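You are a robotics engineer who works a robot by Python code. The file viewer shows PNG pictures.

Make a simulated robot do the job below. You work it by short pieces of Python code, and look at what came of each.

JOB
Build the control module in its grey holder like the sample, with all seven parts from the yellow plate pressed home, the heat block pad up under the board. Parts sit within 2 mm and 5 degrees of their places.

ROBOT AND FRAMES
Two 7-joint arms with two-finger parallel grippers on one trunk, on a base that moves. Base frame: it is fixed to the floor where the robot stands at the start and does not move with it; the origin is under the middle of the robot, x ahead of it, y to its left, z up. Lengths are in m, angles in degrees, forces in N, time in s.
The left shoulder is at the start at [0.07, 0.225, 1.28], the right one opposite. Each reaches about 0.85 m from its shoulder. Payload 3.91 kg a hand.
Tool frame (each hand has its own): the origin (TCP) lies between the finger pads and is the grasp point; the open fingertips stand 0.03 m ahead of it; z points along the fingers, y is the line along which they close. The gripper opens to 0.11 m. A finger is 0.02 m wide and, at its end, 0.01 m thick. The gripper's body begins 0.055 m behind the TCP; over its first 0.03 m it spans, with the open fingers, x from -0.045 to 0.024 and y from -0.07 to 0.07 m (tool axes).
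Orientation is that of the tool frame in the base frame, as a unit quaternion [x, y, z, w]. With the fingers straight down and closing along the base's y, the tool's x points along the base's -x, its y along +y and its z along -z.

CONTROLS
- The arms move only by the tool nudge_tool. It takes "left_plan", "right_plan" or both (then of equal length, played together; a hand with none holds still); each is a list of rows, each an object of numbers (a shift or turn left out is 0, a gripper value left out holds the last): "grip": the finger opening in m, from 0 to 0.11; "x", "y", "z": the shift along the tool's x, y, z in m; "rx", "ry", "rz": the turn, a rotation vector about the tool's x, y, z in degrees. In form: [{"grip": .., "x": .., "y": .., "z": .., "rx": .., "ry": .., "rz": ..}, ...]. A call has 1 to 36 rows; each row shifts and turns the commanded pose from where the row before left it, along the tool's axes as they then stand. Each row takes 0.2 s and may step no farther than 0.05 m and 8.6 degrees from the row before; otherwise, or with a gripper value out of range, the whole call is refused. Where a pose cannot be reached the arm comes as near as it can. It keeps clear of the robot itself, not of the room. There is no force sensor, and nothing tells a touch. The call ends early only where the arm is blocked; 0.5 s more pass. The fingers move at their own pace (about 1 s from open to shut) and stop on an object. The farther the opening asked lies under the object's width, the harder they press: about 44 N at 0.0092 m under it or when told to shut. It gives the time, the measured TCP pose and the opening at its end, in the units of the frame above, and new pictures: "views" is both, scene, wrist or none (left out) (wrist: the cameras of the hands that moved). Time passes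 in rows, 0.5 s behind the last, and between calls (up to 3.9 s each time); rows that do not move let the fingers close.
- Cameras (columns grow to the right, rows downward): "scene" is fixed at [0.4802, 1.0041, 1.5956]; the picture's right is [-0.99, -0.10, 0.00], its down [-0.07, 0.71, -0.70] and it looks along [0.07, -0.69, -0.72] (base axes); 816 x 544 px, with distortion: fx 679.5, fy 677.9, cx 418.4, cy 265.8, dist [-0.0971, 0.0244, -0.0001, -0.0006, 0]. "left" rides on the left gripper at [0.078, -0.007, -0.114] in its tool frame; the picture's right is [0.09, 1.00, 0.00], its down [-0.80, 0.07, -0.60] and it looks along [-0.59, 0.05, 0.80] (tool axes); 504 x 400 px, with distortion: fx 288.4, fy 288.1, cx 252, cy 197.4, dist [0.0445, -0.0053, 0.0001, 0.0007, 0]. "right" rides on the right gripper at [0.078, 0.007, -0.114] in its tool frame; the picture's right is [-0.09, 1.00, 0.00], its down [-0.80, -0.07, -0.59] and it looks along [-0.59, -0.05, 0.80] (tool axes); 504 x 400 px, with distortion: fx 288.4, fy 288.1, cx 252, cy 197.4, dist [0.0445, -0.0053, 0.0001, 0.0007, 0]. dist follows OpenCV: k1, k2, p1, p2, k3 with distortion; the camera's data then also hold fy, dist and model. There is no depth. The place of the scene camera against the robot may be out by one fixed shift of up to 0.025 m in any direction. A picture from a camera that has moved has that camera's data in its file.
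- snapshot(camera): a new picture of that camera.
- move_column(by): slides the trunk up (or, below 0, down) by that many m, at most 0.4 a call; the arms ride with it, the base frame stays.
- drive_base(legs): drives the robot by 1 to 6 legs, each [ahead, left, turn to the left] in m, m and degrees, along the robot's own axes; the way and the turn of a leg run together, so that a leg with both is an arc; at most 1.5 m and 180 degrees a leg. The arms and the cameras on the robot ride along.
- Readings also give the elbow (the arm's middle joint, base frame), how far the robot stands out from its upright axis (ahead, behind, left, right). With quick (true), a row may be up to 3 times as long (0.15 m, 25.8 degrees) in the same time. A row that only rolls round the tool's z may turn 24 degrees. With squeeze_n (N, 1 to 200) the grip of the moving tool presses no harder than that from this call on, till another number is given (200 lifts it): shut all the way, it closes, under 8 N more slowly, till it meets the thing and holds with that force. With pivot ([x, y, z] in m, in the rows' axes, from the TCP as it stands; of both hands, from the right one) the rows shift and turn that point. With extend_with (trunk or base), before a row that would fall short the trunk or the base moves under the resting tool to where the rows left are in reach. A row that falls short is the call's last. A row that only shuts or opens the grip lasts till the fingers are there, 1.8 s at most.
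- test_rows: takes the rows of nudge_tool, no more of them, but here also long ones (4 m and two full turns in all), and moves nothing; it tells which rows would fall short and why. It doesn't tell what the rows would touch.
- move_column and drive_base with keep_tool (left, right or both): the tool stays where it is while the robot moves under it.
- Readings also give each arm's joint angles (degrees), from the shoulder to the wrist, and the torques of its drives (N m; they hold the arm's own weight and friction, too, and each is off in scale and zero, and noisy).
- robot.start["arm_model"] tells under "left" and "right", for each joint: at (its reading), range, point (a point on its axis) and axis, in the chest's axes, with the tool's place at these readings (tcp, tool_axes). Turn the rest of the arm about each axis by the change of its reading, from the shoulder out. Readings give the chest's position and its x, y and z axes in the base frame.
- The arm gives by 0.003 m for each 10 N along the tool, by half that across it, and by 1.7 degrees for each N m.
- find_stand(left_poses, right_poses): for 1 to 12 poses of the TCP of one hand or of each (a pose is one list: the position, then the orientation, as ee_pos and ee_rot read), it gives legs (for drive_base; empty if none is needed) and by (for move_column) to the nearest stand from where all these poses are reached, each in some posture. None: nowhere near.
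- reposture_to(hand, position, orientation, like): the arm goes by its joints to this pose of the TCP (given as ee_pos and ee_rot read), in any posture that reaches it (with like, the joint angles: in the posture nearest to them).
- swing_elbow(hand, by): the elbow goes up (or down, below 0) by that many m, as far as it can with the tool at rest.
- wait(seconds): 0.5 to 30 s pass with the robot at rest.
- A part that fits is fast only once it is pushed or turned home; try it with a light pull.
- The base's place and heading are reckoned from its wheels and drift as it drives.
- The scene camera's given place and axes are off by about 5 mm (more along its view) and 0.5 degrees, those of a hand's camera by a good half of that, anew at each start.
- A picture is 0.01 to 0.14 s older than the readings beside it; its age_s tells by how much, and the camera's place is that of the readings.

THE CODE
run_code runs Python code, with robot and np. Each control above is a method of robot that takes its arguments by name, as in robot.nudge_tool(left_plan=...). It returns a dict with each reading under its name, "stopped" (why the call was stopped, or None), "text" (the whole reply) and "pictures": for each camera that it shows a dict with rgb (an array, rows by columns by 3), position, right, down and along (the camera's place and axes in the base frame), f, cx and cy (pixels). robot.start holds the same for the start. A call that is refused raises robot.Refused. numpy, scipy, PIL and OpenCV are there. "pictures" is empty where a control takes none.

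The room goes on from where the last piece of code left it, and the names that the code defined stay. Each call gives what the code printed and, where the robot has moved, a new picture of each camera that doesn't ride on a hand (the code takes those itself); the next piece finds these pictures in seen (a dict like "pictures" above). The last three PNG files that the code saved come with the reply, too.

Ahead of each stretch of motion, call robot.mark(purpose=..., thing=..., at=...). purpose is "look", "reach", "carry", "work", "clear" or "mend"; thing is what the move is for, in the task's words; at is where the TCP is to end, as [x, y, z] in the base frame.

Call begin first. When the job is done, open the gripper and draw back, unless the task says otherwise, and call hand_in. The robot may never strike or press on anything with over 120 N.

Request:
begin()

```text
The code runs in /workdir/runs/start0.
t: 0.0
left_ee_pos: [0.4083, 0.4576, 1.1069]
left_ee_rot: [0.0, 1.0, -0.001, -0.001]
left_grip_width: 0.1101
left_joint angles: [-12.9, 115.7, 10.5, 103.6, -80.0, 23.3, 111.0]
left_joint torques: [8.34, 10.68, 5.41, -3.2, -0.02, 0.0, 0.17]
left_elbow: [0.1214, 0.4946, 1.4048]
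right_ee_pos: [0.3065, 0.0013, 1.2074]
right_ee_rot: [-0.001, 1.0, -0.001, -0.001]
right_grip_width: 0.11
right_joint angles: [153.0, 16.3, -108.3, 122.4, -53.5, 50.5, -156.7]
right_joint torques: [11.52, 2.45, 4.28, -9.32, -0.01, -0.07, 0.07]
right_elbow: [0.2108, -0.2905, 1.539]
trunk travel left (down, up): [-0.775, 0.165]
robot x, y, heading: [-0.0001, -0.0007, 0.0]
stands out: [0.457, 0.265, 0.57, 0.358]
chest position: [0.0047, 0.002, 1.2789]
chest axes: [[1.0, 0.0, -0.0029], [0.0, 1.0, -0.0019], [0.0029, 0.0019, 1.0]]
at 0 s; pictures: scene
```

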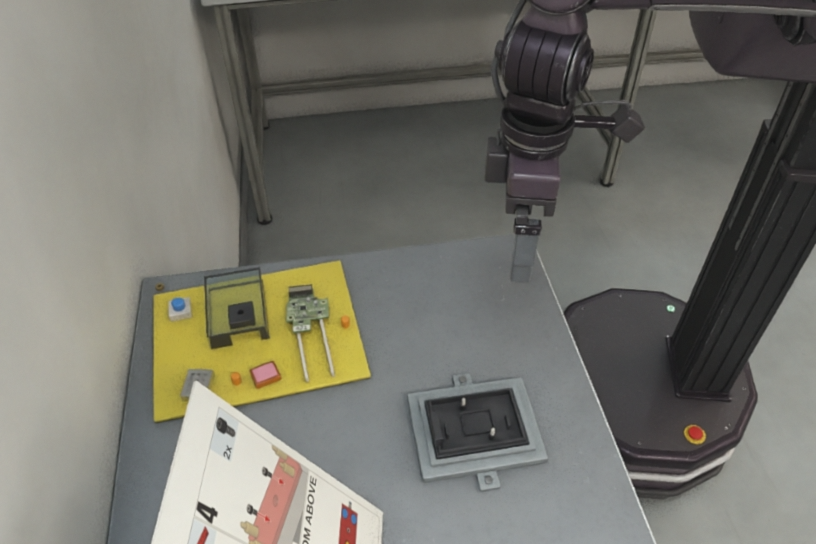

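```python
import numpy as np, cv2
from PIL import Image
print(robot.start.keys())
print({k:v for k,v in robot.start.items() if k not in('pictures',)})
P={}
for c in ['scene','left','right']:
    r=robot.snapshot(camera=c)
    P[c]=r['pictures'][c]
    print(c,{k:v for k,v in P[c].items() if k!='rgb'})
def sv(p,name,box=None,s=2):
    im=Image.fromarray(p['rgb'] if isinstance(p,dict) else p)
    if box: im=im.crop(box)
    im=im.resize((int(im.width*s),int(im.height*s)),Image.LANCZOS); im.save(name)
sv(P['scene'],'a.png',(120,230,580,544),3)
sv(P['left'],'b.png');sv(P['right'],'c.png')
```

```text
dict_keys(['stopped', 'text', 't', 'left_ee_pos', 'left_ee_rot', 'left_grip_width', 'left_joint angles', 'left_joint torques', 'left_elbow', 'right_ee_pos', 'right_ee_rot', 'right_grip_width', 'right_joint angles', 'right_joint torques', 'right_elbow', 'trunk travel left (down, up)', 'robot x, y, heading', 'stands out', 'chest position', 'chest axes', 'pictures', 'arm_model'])
{'stopped': None, 'text': 't: 0.0\nleft_ee_pos: [0.4083, 0.4576, 1.1069]\nleft_ee_rot: [0.0, 1.0, -0.001, -0.001]\nleft_grip_width: 0.1101\nleft_joint angles: [-12.9, 115.7, 10.5, 103.6, -80.0, 23.3, 111.0]\nleft_joint torques: [8.34, 10.68, 5.41, -3.2, -0.02, 0.0, 0.17]\nleft_elbow: [0.1214, 0.4946, 1.4048]\nright_ee_pos: [0.3065, 0.0013, 1.2074]\nright_ee_rot: [-0.001, 1.0, -0.001, -0.001]\nright_grip_width: 0.11\nright_joint angles: [153.0, 16.3, -108.3, 122.4, -53.5, 50.5, -156.7]\nright_joint torques: [11.52, 2.45, 4.28, -9.32, -0.01, -0.07, 0.07]\nright_elbow: [0.2108, -0.2905, 1.539]\ntrunk travel left (down, up): [-0.775, 0.165]\nrobot x, y, heading: [-0.0001, -0.0007, 0.0]\nstands out: [0.457, 0.265, 0.57, 0.358]\nchest position: [0.0047, 0.002, 1.2789]\nchest axes: [[1.0, 0.0, -0.0029], [0.0, 1.0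, -0.0019], [0.0029, 0.0019, 1.0]]', 't': 0.0, 'left_ee_pos': [0.4083, 0.4576, 1.1069], 'left_ee_rot': [0.0, 1.0, -0.001, -0.001], 'left_grip_width': 0.1101, 'left_joint angles': [-12.9, 115.7, 10.5, 103.6, -80.0, 23.3, 111.0], 'left_joint torques': [8.34, 10.68, 5.41, -3.2, -0.02, 0.0, 0.17], 'left_elbow': [0.1214, 0.4946, 1.4048], 'right_ee_pos': [0.3065, 0.0013, 1.2074], 'right_ee_rot': [-0.001, 1.0, -0.001, -0.001], 'right_grip_width': 0.11, 'right_joint angles': [153.0, 16.3, -108.3, 122.4, -53.5, 50.5, -156.7], 'right_joint torques': [11.52, 2.45, 4.28, -9.32, -0.01, -0.07, 0.07], 'right_elbow': [0.2108, -0.2905, 1.539], 'trunk travel left (down, up)': [-0.775, 0.165], 'robot x, y, heading': [-0.0001, -0.0007, 0.0], 'stands out': [0.457, 0.265, 0.57, 0.358], 'chest position': [0.0047, 0.002, 1.2789], 'chest axes': [[1.0, 0.0, -0.0029], [0.0, 1.0, -0.0019], [0.0029, 0.0019, 1.0]], 'arm_model': {'left': {'at': [-12.89, 115.74, 10.47, 103.61, -80.01, 23.32, 110.97], 'range': [[-66.0, 170.0], [-23.0, 147.0], [-147.0, 147.0], [2.0, 144.0], [-84.0, 84.0], [-115.0, 115.0], [-172.0, 172.0]], 'point': [[0.0662, 0.1526, 0.0007], [0.0662, 0.2226, 0.0008], [0.0748, 0.3036, 0.0391], [0.1148, 0.491, 0.1273], [0.3906, 0.426, 0.091], [0.4016, 0.4539, 0.0222], [0.4019, 0.454, -0.0328]], 'axis': [[0.0, -1.0, -0.0019], [0.9755, 0.0004, -0.2201], [-0.0956, -0.9, -0.4254], [-0.0178, 0.4288, -0.9032], [-0.3271, -0.8562, -0.4], [-0.9336, 0.3584, -0.0036], [-0.005, -0.0028, 1.0]], 'slides': [False, False, False, False, False, False, False], 'tcp': [0.4026, 0.4544, -0.1678], 'tool_axes': [[-1.0, 0.0005, -0.005], [0.0005, 1.0, 0.0028], [0.005, 0.0028, -1.0]]}, 'right': {'at': [152.99, 16.27, -108.26, 122.38, -53.47, 50.48, -156.71], 'range': [[-66.0, 170.0], [-23.0, 147.0], [-147.0, 147.0],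 [2.0, 144.0], [-84.0, 84.0], [-115.0, 115.0], [-172.0, 172.0]], 'point': [[0.0662, -0.1574, 0.0001], [0.0662, -0.2274, 0.0], [0.1053, -0.2528, 0.077], [0.2043, -0.2937, 0.2587], [0.2459, -0.0263, 0.1671], [0.2993, -0.0033, 0.1197], [0.2996, -0.0032, 0.0647]], 'axis': [[0.0, -1.0, -0.0019], [0.8923, 0.0009, -0.4515], [0.4334, -0.2818, 0.856], [-0.8077, 0.2998, 0.5076], [0.58, 0.2501, 0.7752], [-0.396, 0.9182, 0.0001], [0.0055, 0.0025, -1.0]], 'slides': [False, False, False, False, False, False, False], 'tcp': [0.3004, -0.0028, -0.0703], 'tool_axes': [[-1.0, -0.0007, -0.0055], [-0.0007, 1.0, 0.0025], [0.0055, 0.0025, -1.0]]}}}
scene {'position': array([0.4802, 1.0041, 1.5956]), 'right': array([-0.9949, -0.1012,  0.    ]), 'down': array([-0.0726,  0.7136, -0.6968]), 'along': array([ 0.0705, -0.6932, -0.7173]), 'f': 679.5, 'cx': 418.4, 'cy': 265.8, 'fy': 677.9, 'dist': array([-0.0971,  0.0244, -0.0001, -0.0006,  0.    ]), 'model': 'radial', 'age_s': 0.082}
left {'position': array([0.3314, 0.4515, 1.2214]), 'right': array([-8.650e-02,  9.963e-01, -4.000e-04]), 'down': array([0.8007, 0.0698, 0.5951]), 'along': array([ 0.5929,  0.0512, -0.8037]), 'f': 288.4, 'cx': 252.0, 'cy': 197.4, 'fy': 288.1, 'dist': array([ 0.0445, -0.0053,  0.0001,  0.0007,  0.    ]), 'model': 'radial', 'age_s': 0.108}
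right {'position': array([0.2285, 0.0101, 1.3206]), 'right': array([ 0.0866,  0.9963, -0.0011]), 'down': array([ 0.8013, -0.069 ,  0.5942]), 'along': array([ 0.592 , -0.0523, -0.8043]), 'f': 288.4, 'cx': 252.0, 'cy': 197.4, 'fy': 288.1, 'dist': array([ 0.0445, -0.0053,  0.0001,  0.0007,  0.    ]), 'model': 'radial', 'age_s': 0.101}
at 0 s; pictures: a.png, b.png, c.png
```

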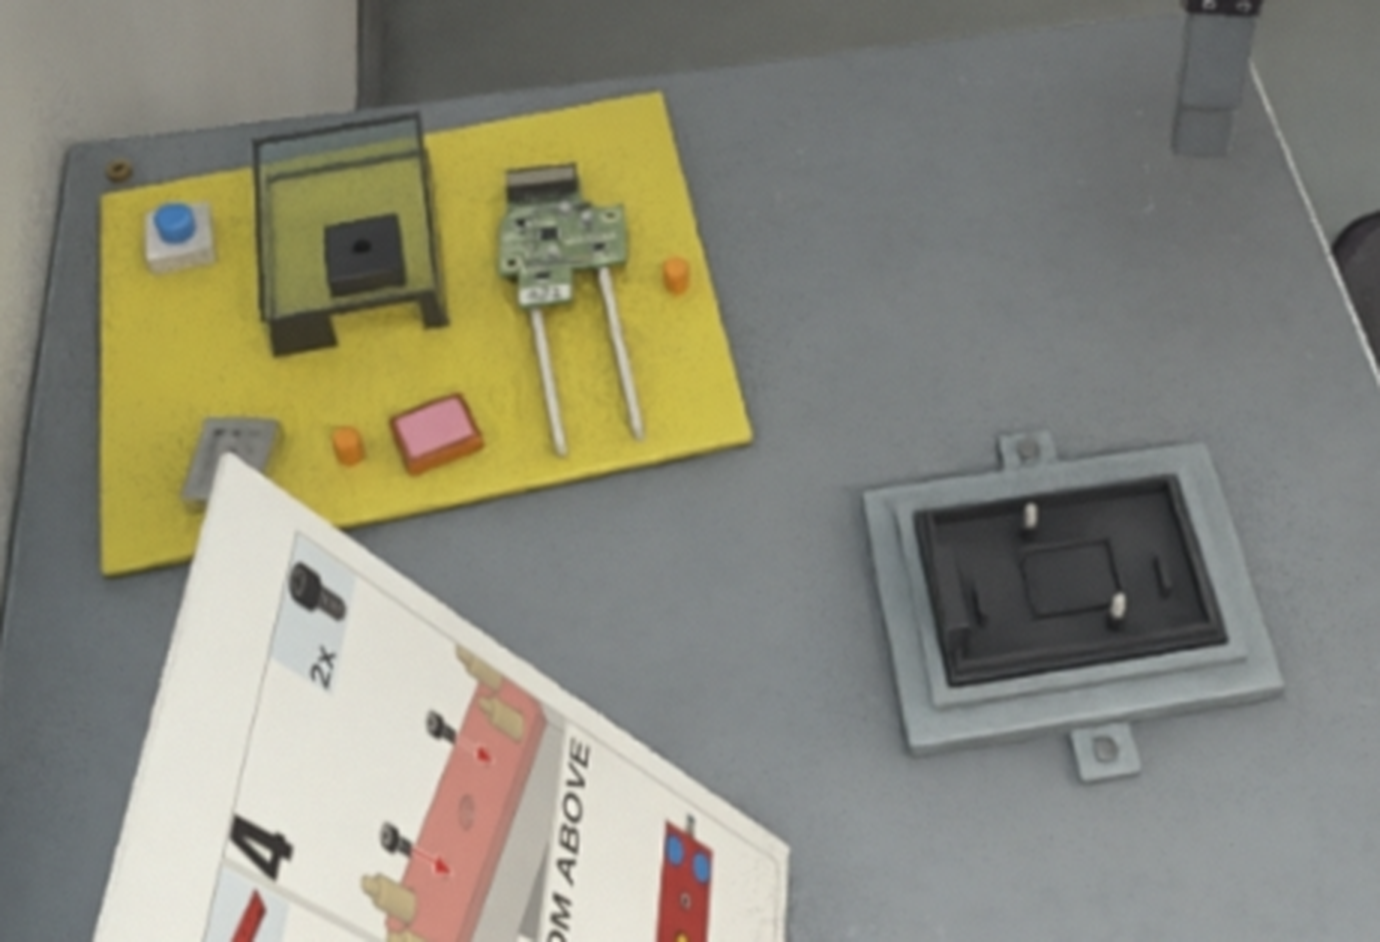

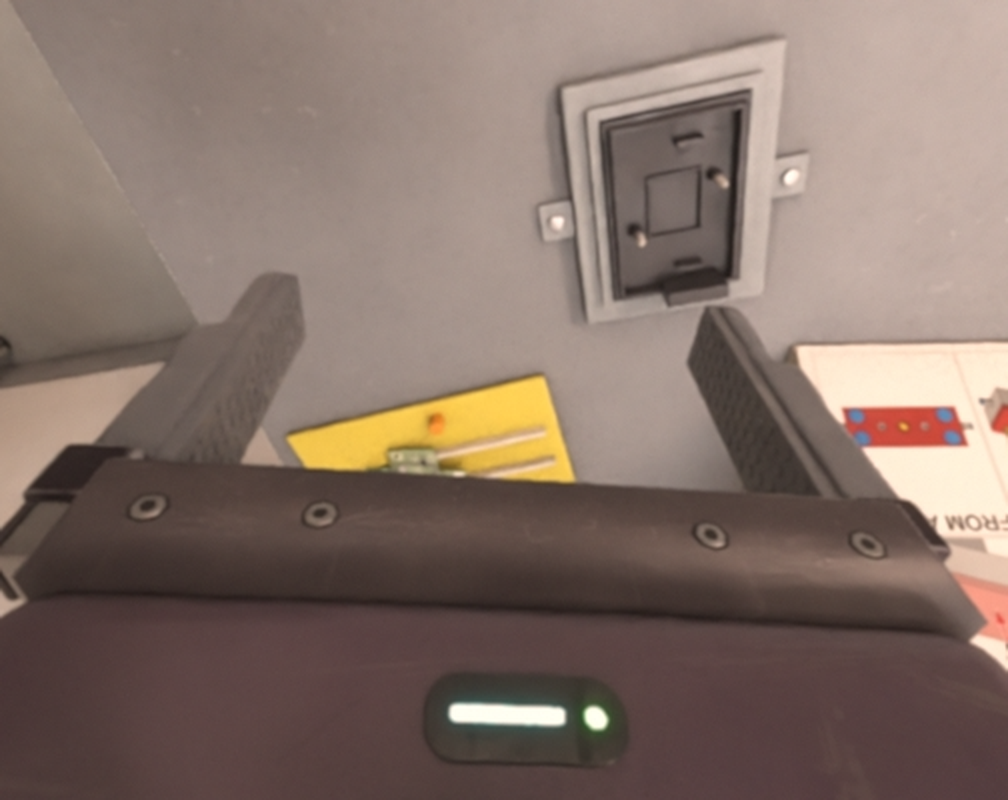

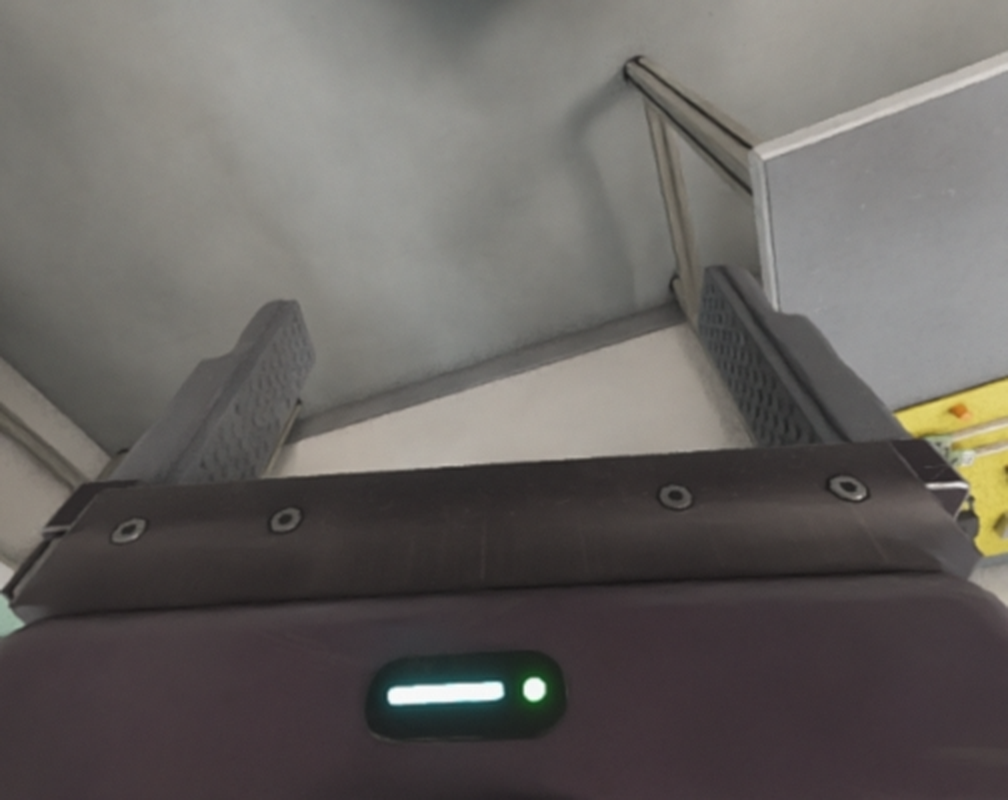

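```python
from scipy.spatial.transform import Rotation as Rot
def Kof(p): return np.array([[p['f'],0,p['cx']],[0,p.get('fy',p['f']),p['cy']],[0,0,1.]])
def Rof(p): return np.array([p['right'],p['down'],p['along']],float).T
def ray(p,uv):
    n=cv2.undistortPoints(np.array([[uv]],float),Kof(p),np.array(p['dist'],float))[0,0]
    d=Rof(p)@np.array([n[0],n[1],1.]); return np.array(p['position'],float),d/np.linalg.norm(d)
def onz(p,uv,z):
    o,d=ray(p,uv); return o+d*(z-o[2])/d[2]
def tri(obs):
    A=np.zeros((3,3));b=np.zeros(3);rs=[]
    for p,uv in obs:
        o,d=ray(p,uv);M=np.eye(3)-np.outer(d,d);A+=M;b+=M@o;rs.append((M,o))
    x=np.linalg.solve(A,b)
    return x,[float(np.linalg.norm(M@(x-o))) for M,o in rs]
def proj(p,X):
    X=np.atleast_2d(np.array(X,float)); c=(X-np.array(p['position']))@Rof(p)
    uv,_=cv2.projectPoints(c,np.zeros(3),np.zeros(3),Kof(p),np.array(p['dist'],float)); return uv[:,0]
np.set_printoptions(precision=4,suppress=True,linewidth=160)
S=P['scene'];L=P['left']
def s3(u,v): return (120+(u+.5)/3-.5,230+(v+.5)/3-.5)
def h2(u,v): return ((u+.5)/2-.5,(v+.5)/2-.5)
for n,a,b in [('bolt1',(1029,447),(556,221)),('bolt2',(1105,748),(791,177)),('hc1',(864,492),(588,322)),('hc2',(1207,444),(560,87)),('hc3',(1283,686),(786,37)),('hc4',(911,749),(763,291)),('yc',(751,437),(544,376)),('yc2',(661,93),(288,437)),('or',(676,268),(437,424))]:
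    print(n,tri([(S,s3(*a)),(L,h2(*b))]))
sv(S,'a.png',(140,250,380,430),6)
sv(S,'b.png',(390,360,570,500),7)
sv(S,'c.png',(120,370,420,544),4)
```

```text
bolt1 (array([0.4673, 0.4929, 0.8551]), [0.007901962688106083, 0.007901962688106062])
bolt2 (array([0.4288, 0.6315, 0.8567]), [0.007958830050558635, 0.007958830050558672])
hc1 (array([0.5368, 0.5258, 0.8581]), [0.007451000386991113, 0.007451000386991006])
hc2 (array([0.3905, 0.4847, 0.8591]), [0.007014207529278547, 0.007014207529278404])
hc3 (array([0.3594, 0.5992, 0.8609]), [0.007735502891349889, 0.007735502891349923])
hc4 (array([0.504 , 0.6412, 0.858 ]), [0.00841692266141526, 0.0084169226614152])
yc (array([0.5898, 0.5005, 0.8537]), [0.007788597115631762, 0.0077885971156318005])
yc2 (array([0.6708, 0.2925, 0.8505]), [0.006018239120350755, 0.006018239120350761])
or (array([0.6376, 0.4183, 0.8635]), [0.008058289954383084, 0.008058289954383242])
at 0 s; pictures: a.png, b.png, c.png
```

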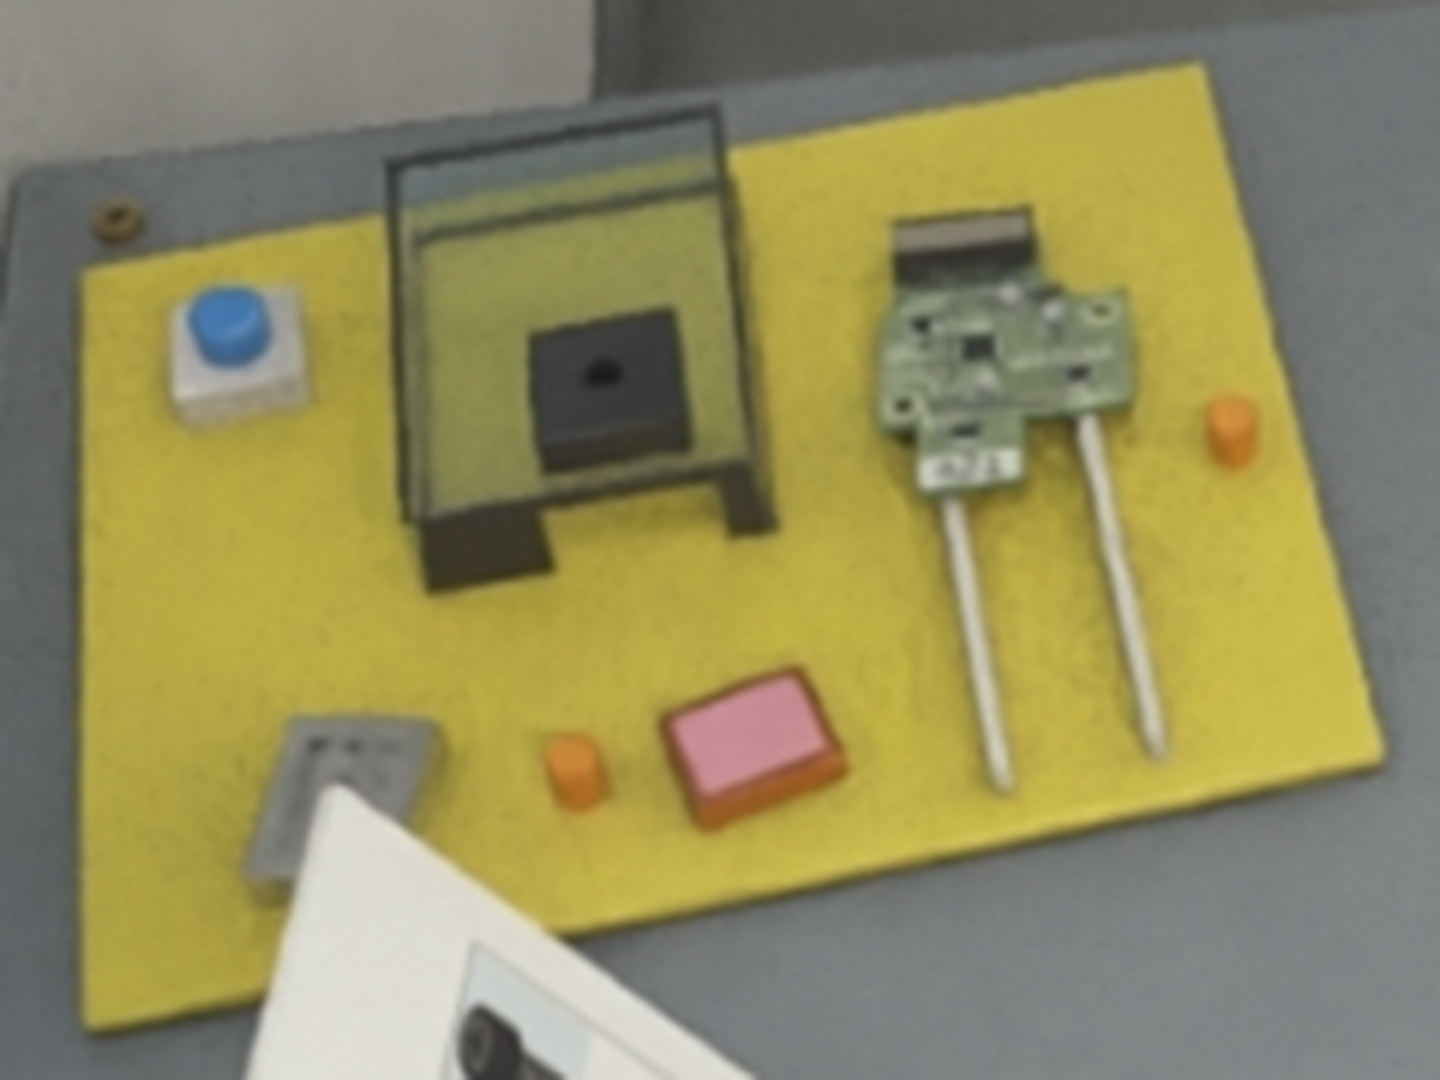

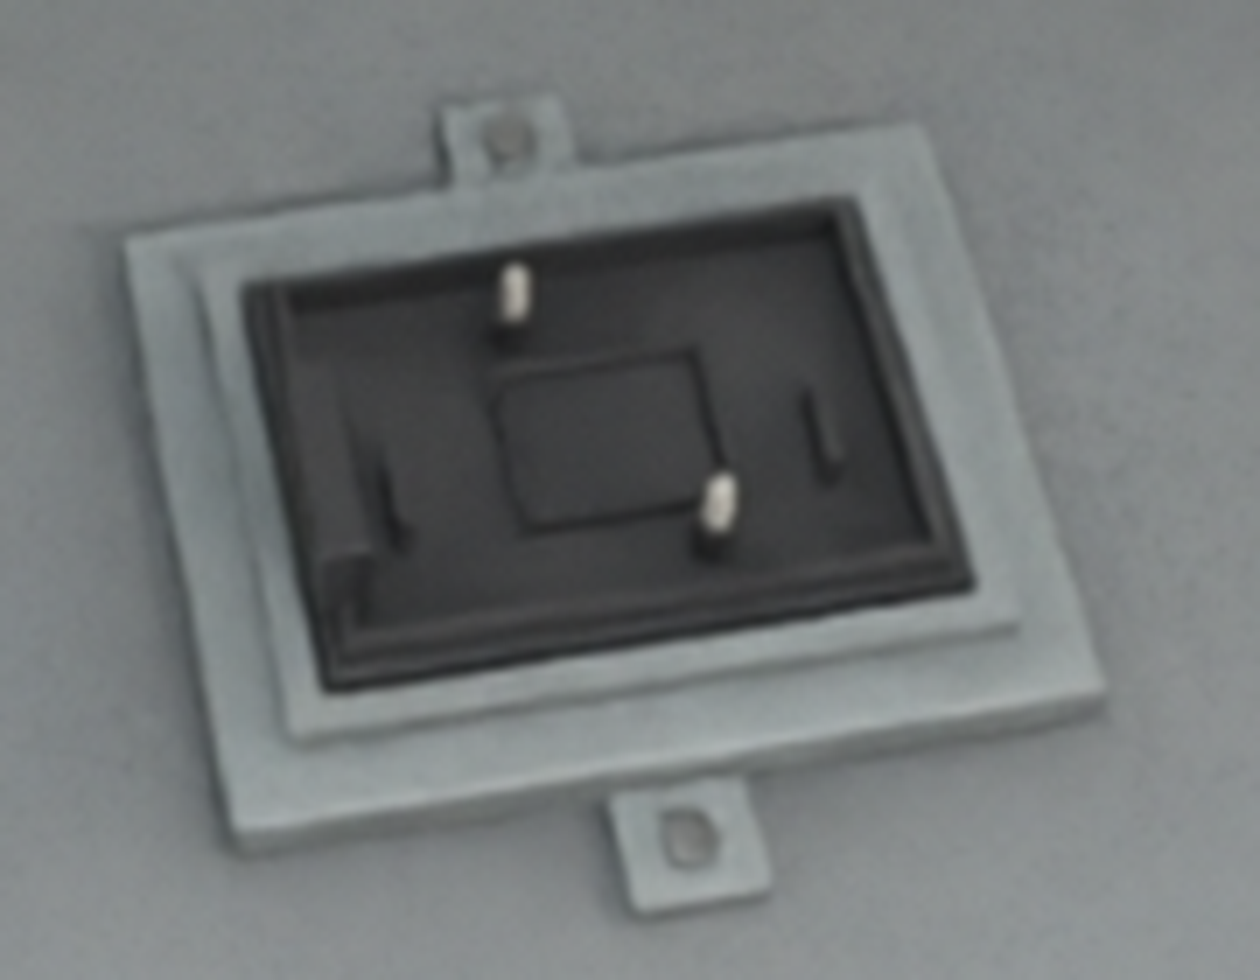

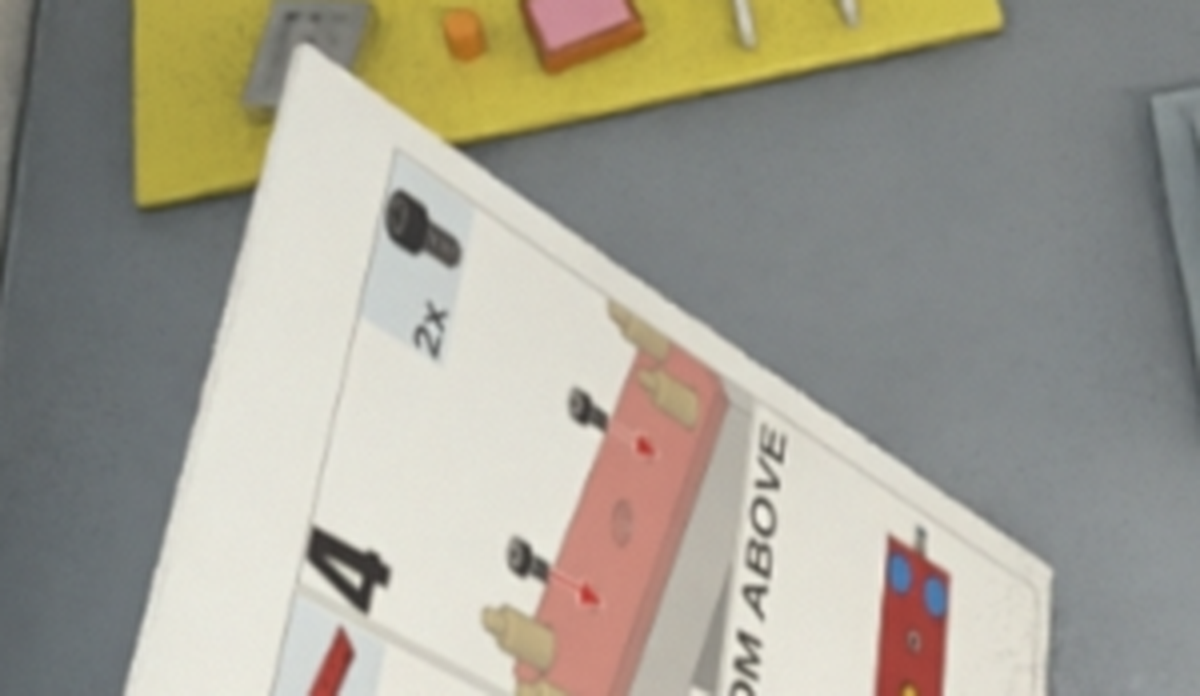

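```python
from scipy.spatial.transform import Slerp
ST=dict(robot.start)
def upd(r):
    for k,v in r.items():
        if k!='pictures': ST[k]=v
    return r
R0=Rot.from_quat([0,1,0,0])
def ori(yaw=0,pitch=0,roll=0):
    # yaw about base z; pitch>0: fingers lean away from the camera side (forward at yaw 0)
    return Rot.from_euler('z',yaw,degrees=True)*Rot.from_euler('y',-pitch,degrees=True)*Rot.from_euler('x',roll,degrees=True)*R0
def meas(h='left'): return np.array(ST[h+'_ee_pos'],float),Rot.from_quat(ST[h+'_ee_rot'])
def rows_from(poses,p0,r0):
    rows=[];p,r=p0,r0
    for q,s,g in poses:
        d=r.inv().apply(q-p); w=(r.inv()*s).as_rotvec(degrees=True)
        row=dict(x=float(d[0]),y=float(d[1]),z=float(d[2]),rx=float(w[0]),ry=float(w[1]),rz=float(w[2]))
        if g is not None: row['grip']=float(g)
        rows.append(row);p,r=q,s
    return rows
def line(p0,r0,p1,r1,step=0.035,astep=6.5,g=None,ease=True,nmin=1):
    p1=np.array(p1,float)
    D=np.linalg.norm(p1-p0);A=np.degrees((r0.inv()*r1).magnitude())
    k=1.25 if ease else 1
    n=max(nmin,int(np.ceil(max(D/step,A/astep)*k)))
    sl=Slerp([0,1],Rot.concatenate([r0,r1]));out=[]
    for i in range(1,n+1):
        t=i/n
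        if ease: t=0.5*t+0.5*(3*t*t-2*t**3)
        out.append((p0+(p1-p0)*t,sl(min(t,1)),g))
    return out
p0,r0=meas()
print('sheet',tri([(S,(382,512)),(L,h2(794,346))]))
for n,uv in [('block',(265,373)),('btn',(179,309)),('grey',(197,385)),('or1',(236,378)),('or2',(345,321)),('board',(308,310)),('cover',(238,312))]:
    print(n,onz(S,uv,0.865))
for n,uv in [('tl',(141,279)),('tr',(531,237)),('br',(655,543)),('bl',(107,543))]:
    print(n,onz(S,uv,0.85))
for pos,yw,pt in [((0.46,0.56,1.22),25,10),((0.46,0.56,1.22),15,8),((0.48,0.55,1.2),20,5)]:
    rows=rows_from(line(p0,r0,pos,ori(yw,pt)),p0,r0)
    print(robot.test_rows(left_plan=rows)['text'])
```

```text
sheet (array([0.5479, 0.6832, 0.8519]), [0.00761694109667135, 0.007616941096671561])
block [0.7317 0.5132 0.865 ]
btn [0.8832 0.4184 0.865 ]
grey [0.8152 0.5416 0.865 ]
or1 [0.7675 0.5251 0.865 ]
or2 [0.6427 0.4151 0.865 ]
board [0.6984 0.4007 0.865 ]
cover [0.7967 0.4148 0.865 ]
tl [0.9713 0.3543 0.85  ]
tr [0.3807 0.2012 0.85  ]
br [0.2466 0.6873 0.85  ]
bl [0.8571 0.7517 0.85  ]
every row is in reach
every row is in reach
every row is in reach
at 0 s; pictures: scene
```

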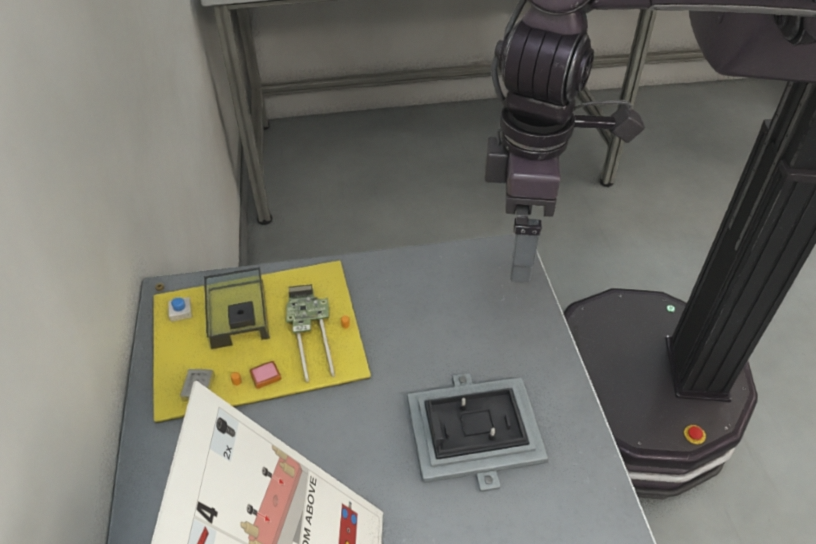

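```python
PICS=[]
def keep(r,tag=''):
    p=r['pictures'].get('left')
    if p is not None:
        p=dict(p); p['tcp']=np.array(r['left_ee_pos']); p['q']=np.array(r['left_ee_rot']); p['grip']=r['left_grip_width']; p['tag']=tag
        PICS.append(p); print('pic',len(PICS)-1,tag)
    return p
def show(r):
    print('t',r['t'],'stopped',r['stopped'],'pos',r['left_ee_pos'],'rot',r['left_ee_rot'],'grip',r['left_grip_width'])
    print(' joints',r['left_joint angles'],'tq',r['left_joint torques'],'chest',r['chest position'])
def snap(tag=''):
    r=robot.snapshot(camera='left')
    rr=dict(ST); rr.update(r); return keep(rr,tag)
def play(poses,start=None,tag='',**kw):
    p0,r0=start if start is not None else meas()
    rows=rows_from(poses,p0,r0)
    r=upd(robot.nudge_tool(left_plan=rows,**kw)); show(r); return r
robot.mark(purpose='look',thing='the sample',at=[0.46,0.56,1.22])
p0,r0=meas()
r=play(line(p0,r0,(0.46,0.56,1.22),ori(20,10)))
p=snap('overview'); sv(p,'a.png',s=3)
print(p['age_s'],p['position'])
```

```text
t 2.5 stopped None pos [0.4603, 0.5593, 1.2233] rot [-0.172, 0.981, 0.014, 0.088] grip 0.1101
 joints [-10.9, 132.8, -0.3, 80.9, -70.5, 39.6, 116.1] tq [9.51, 11.22, 3.68, -5.52, 0.22, -0.01, 0.1] chest [0.0047, 0.0021, 1.279]
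pic 0 overview
0.09 [0.3715 0.52   1.3223]
at 2 s; pictures: scene, a.png
```

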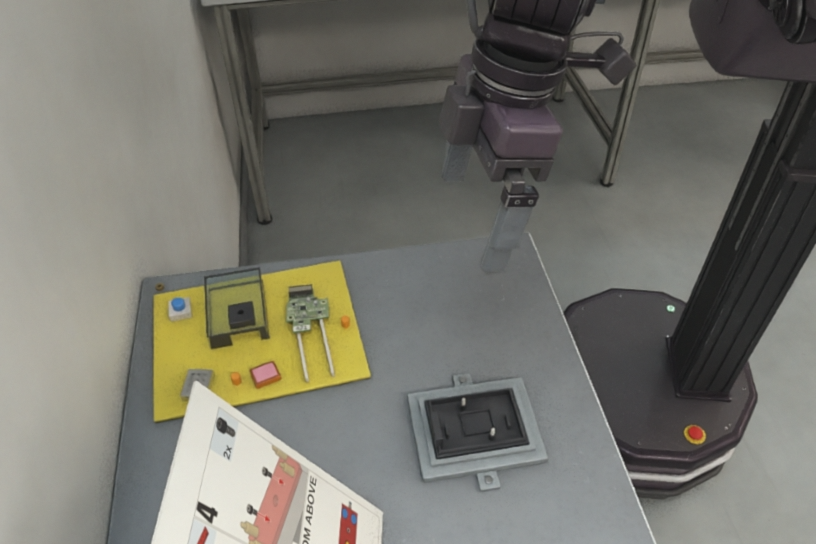

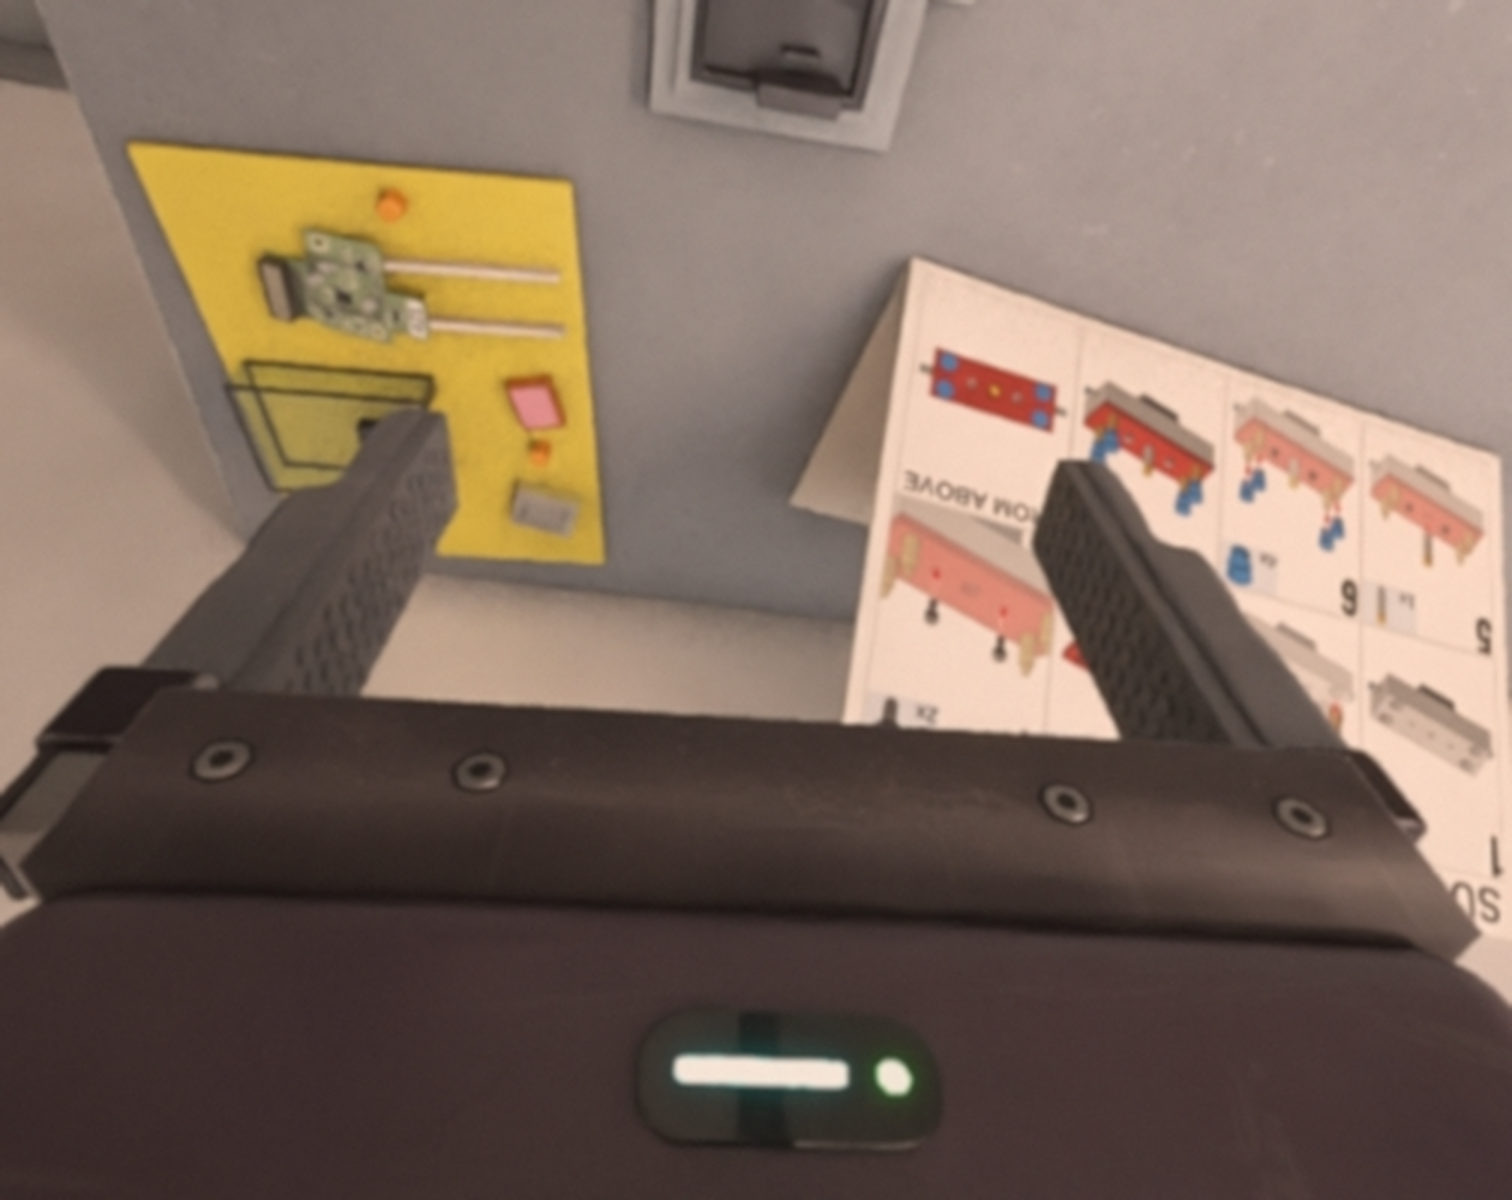

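```python
Rr=P['right'];O=PICS[0]
sv(Rr,'a.png',(0,140,130,400),5)
sv(S,'b.png',(180,0,816,130),2.5)
# ortho map of the table height plane
def ortho(p,x0,x1,y0,y1,z,res):
    # image: up = +x, right = -y
    xs=np.arange(x1,x0,-res);ys=np.arange(y1,y0,-res)
    X,Y=np.meshgrid(xs,ys,indexing='ij');pts=np.stack([X,Y,np.full_like(X,z)],-1).reshape(-1,3)
    c=(pts-np.array(p['position']))@Rof(p)
    x=c[:,0]/c[:,2];y=c[:,1]/c[:,2];r2=x*x+y*y;k=p['dist']
    f=1+k[0]*r2+k[1]*r2*r2
    xd=x*f+2*k[2]*x*y+k[3]*(r2+2*x*x);yd=y*f+k[2]*(r2+2*y*y)+2*k[3]*x*y
    u=xd*p['f']+p['cx'];v=yd*p.get('fy',p['f'])+p['cy']
    bad=(c[:,2]<=0.01)|(r2>2.5);u[bad]=-10
    return cv2.remap(p['rgb'],u.reshape(X.shape).astype('f4'),v.reshape(X.shape).astype('f4'),cv2.INTER_CUBIC)
ims=[ortho(p,0,1.1,-0.2,1.5,0.85,0.0025) for p in (S,L,O,Rr)]
Image.fromarray(np.vstack([np.hstack(ims[:2]),np.hstack(ims[2:])])).save('c.png')
print(onz(Rr,(4,312),0.85), onz(S,(205,5),0.85),onz(S,(265,220),0),onz(S,(607,184),0))
```

```text
code5:16: RuntimeWarning: overflow encountered in cast
  return cv2.remap(p['rgb'],u.reshape(X.shape).astype('f4'),v.reshape(X.shape).astype('f4'),cv2.INTER_CUBIC)
[ 0.9071 -0.7345  0.85  ] [ 1.185 -0.581  0.85 ] [ 1.1974 -0.7075  0.    ] [-0.0229 -1.0355  0.    ]
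at 2 s; pictures: a.png, b.png, c.png
```

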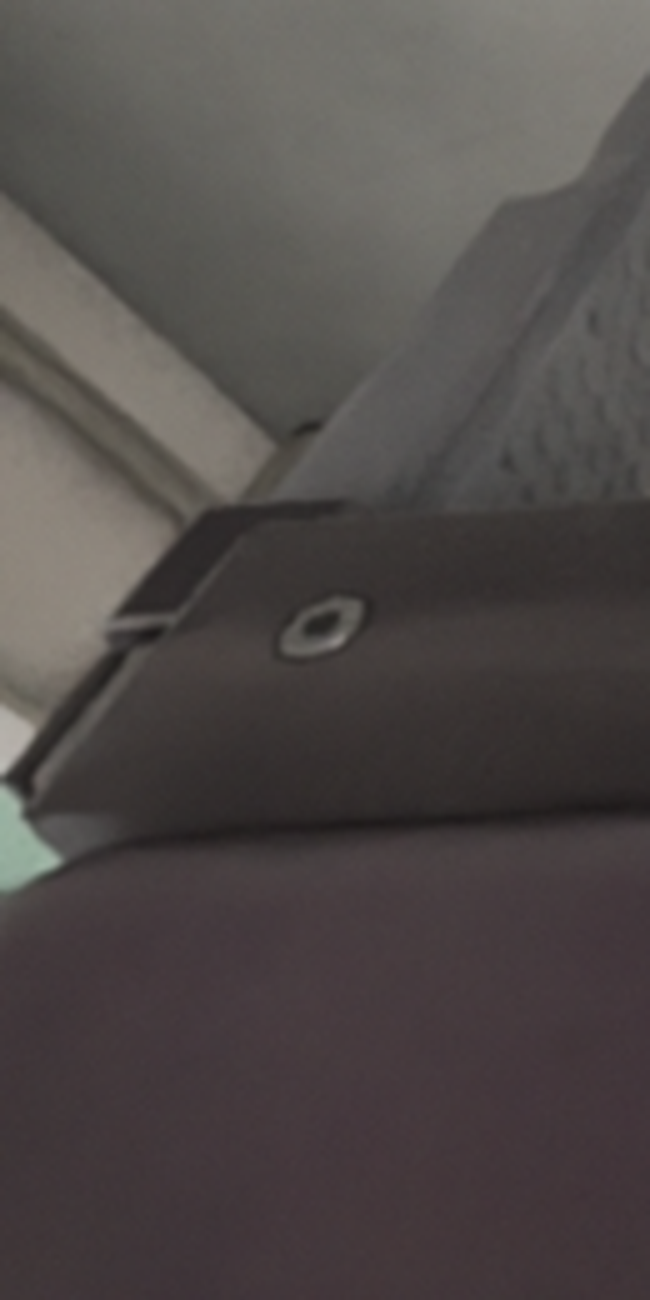

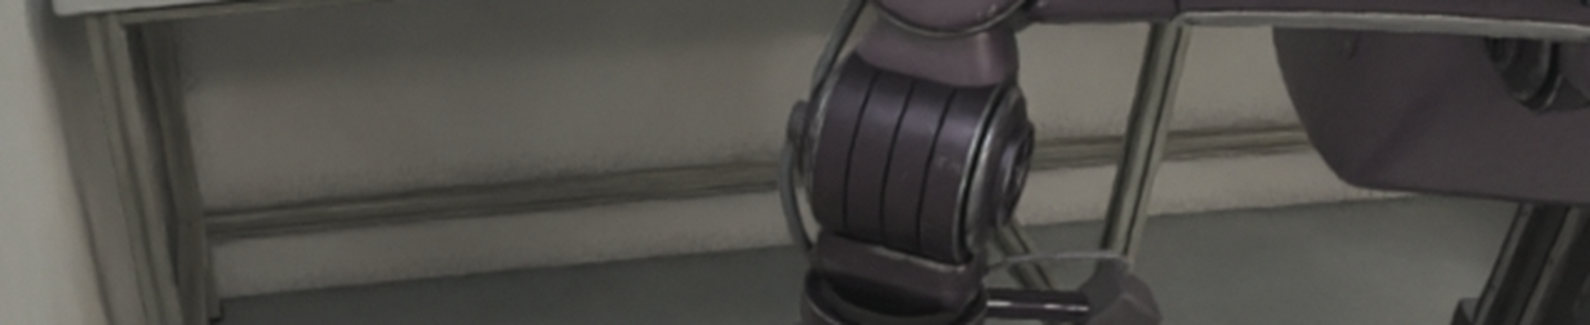

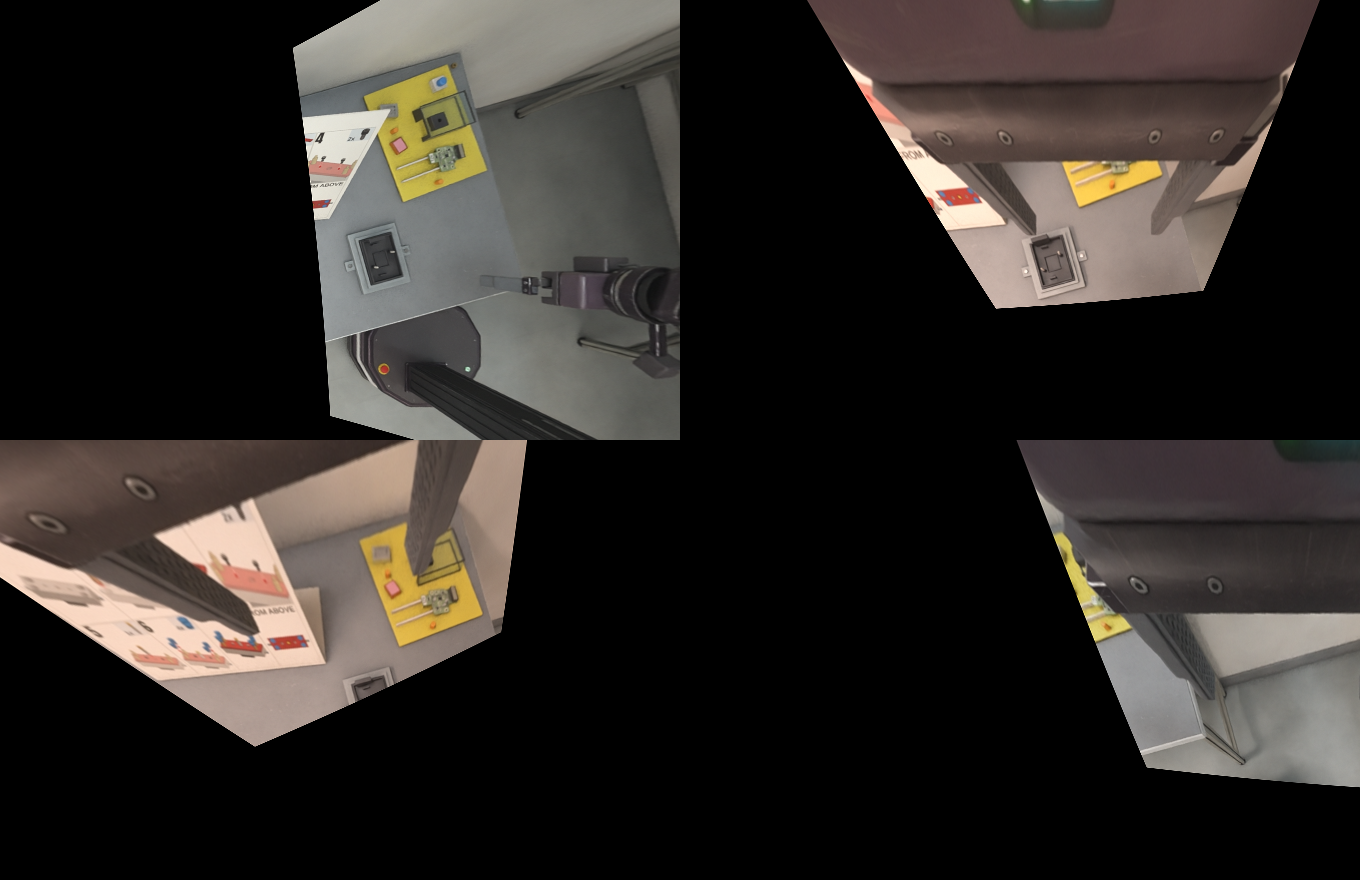

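```python
p0,r0=meas()
tgt=(0.40,0.62,1.24)
poses=line(p0,r0,tgt,ori(78,22))
t=robot.test_rows(left_plan=rows_from(poses,p0,r0))['text'];print(t)
if t.startswith('every'):
    robot.mark(purpose='look',thing='the sample',at=list(tgt))
    r=play(poses); p=snap('left look'); sv(p,'a.png',s=3)
```

```text
every row is in reach
t 5.4 stopped None pos [0.3981, 0.6202, 1.2388] rot [-0.617, 0.763, 0.122, 0.147] grip 0.1101
 joints [-1.4, 134.1, -8.6, 87.6, -76.4, 22.8, 169.1] tq [7.59, 11.85, 4.0, -5.04, 0.07, -0.4, 0.1] chest [0.0044, 0.0025, 1.2785]
pic 1 left look
at 5 s; pictures: scene, a.png
```

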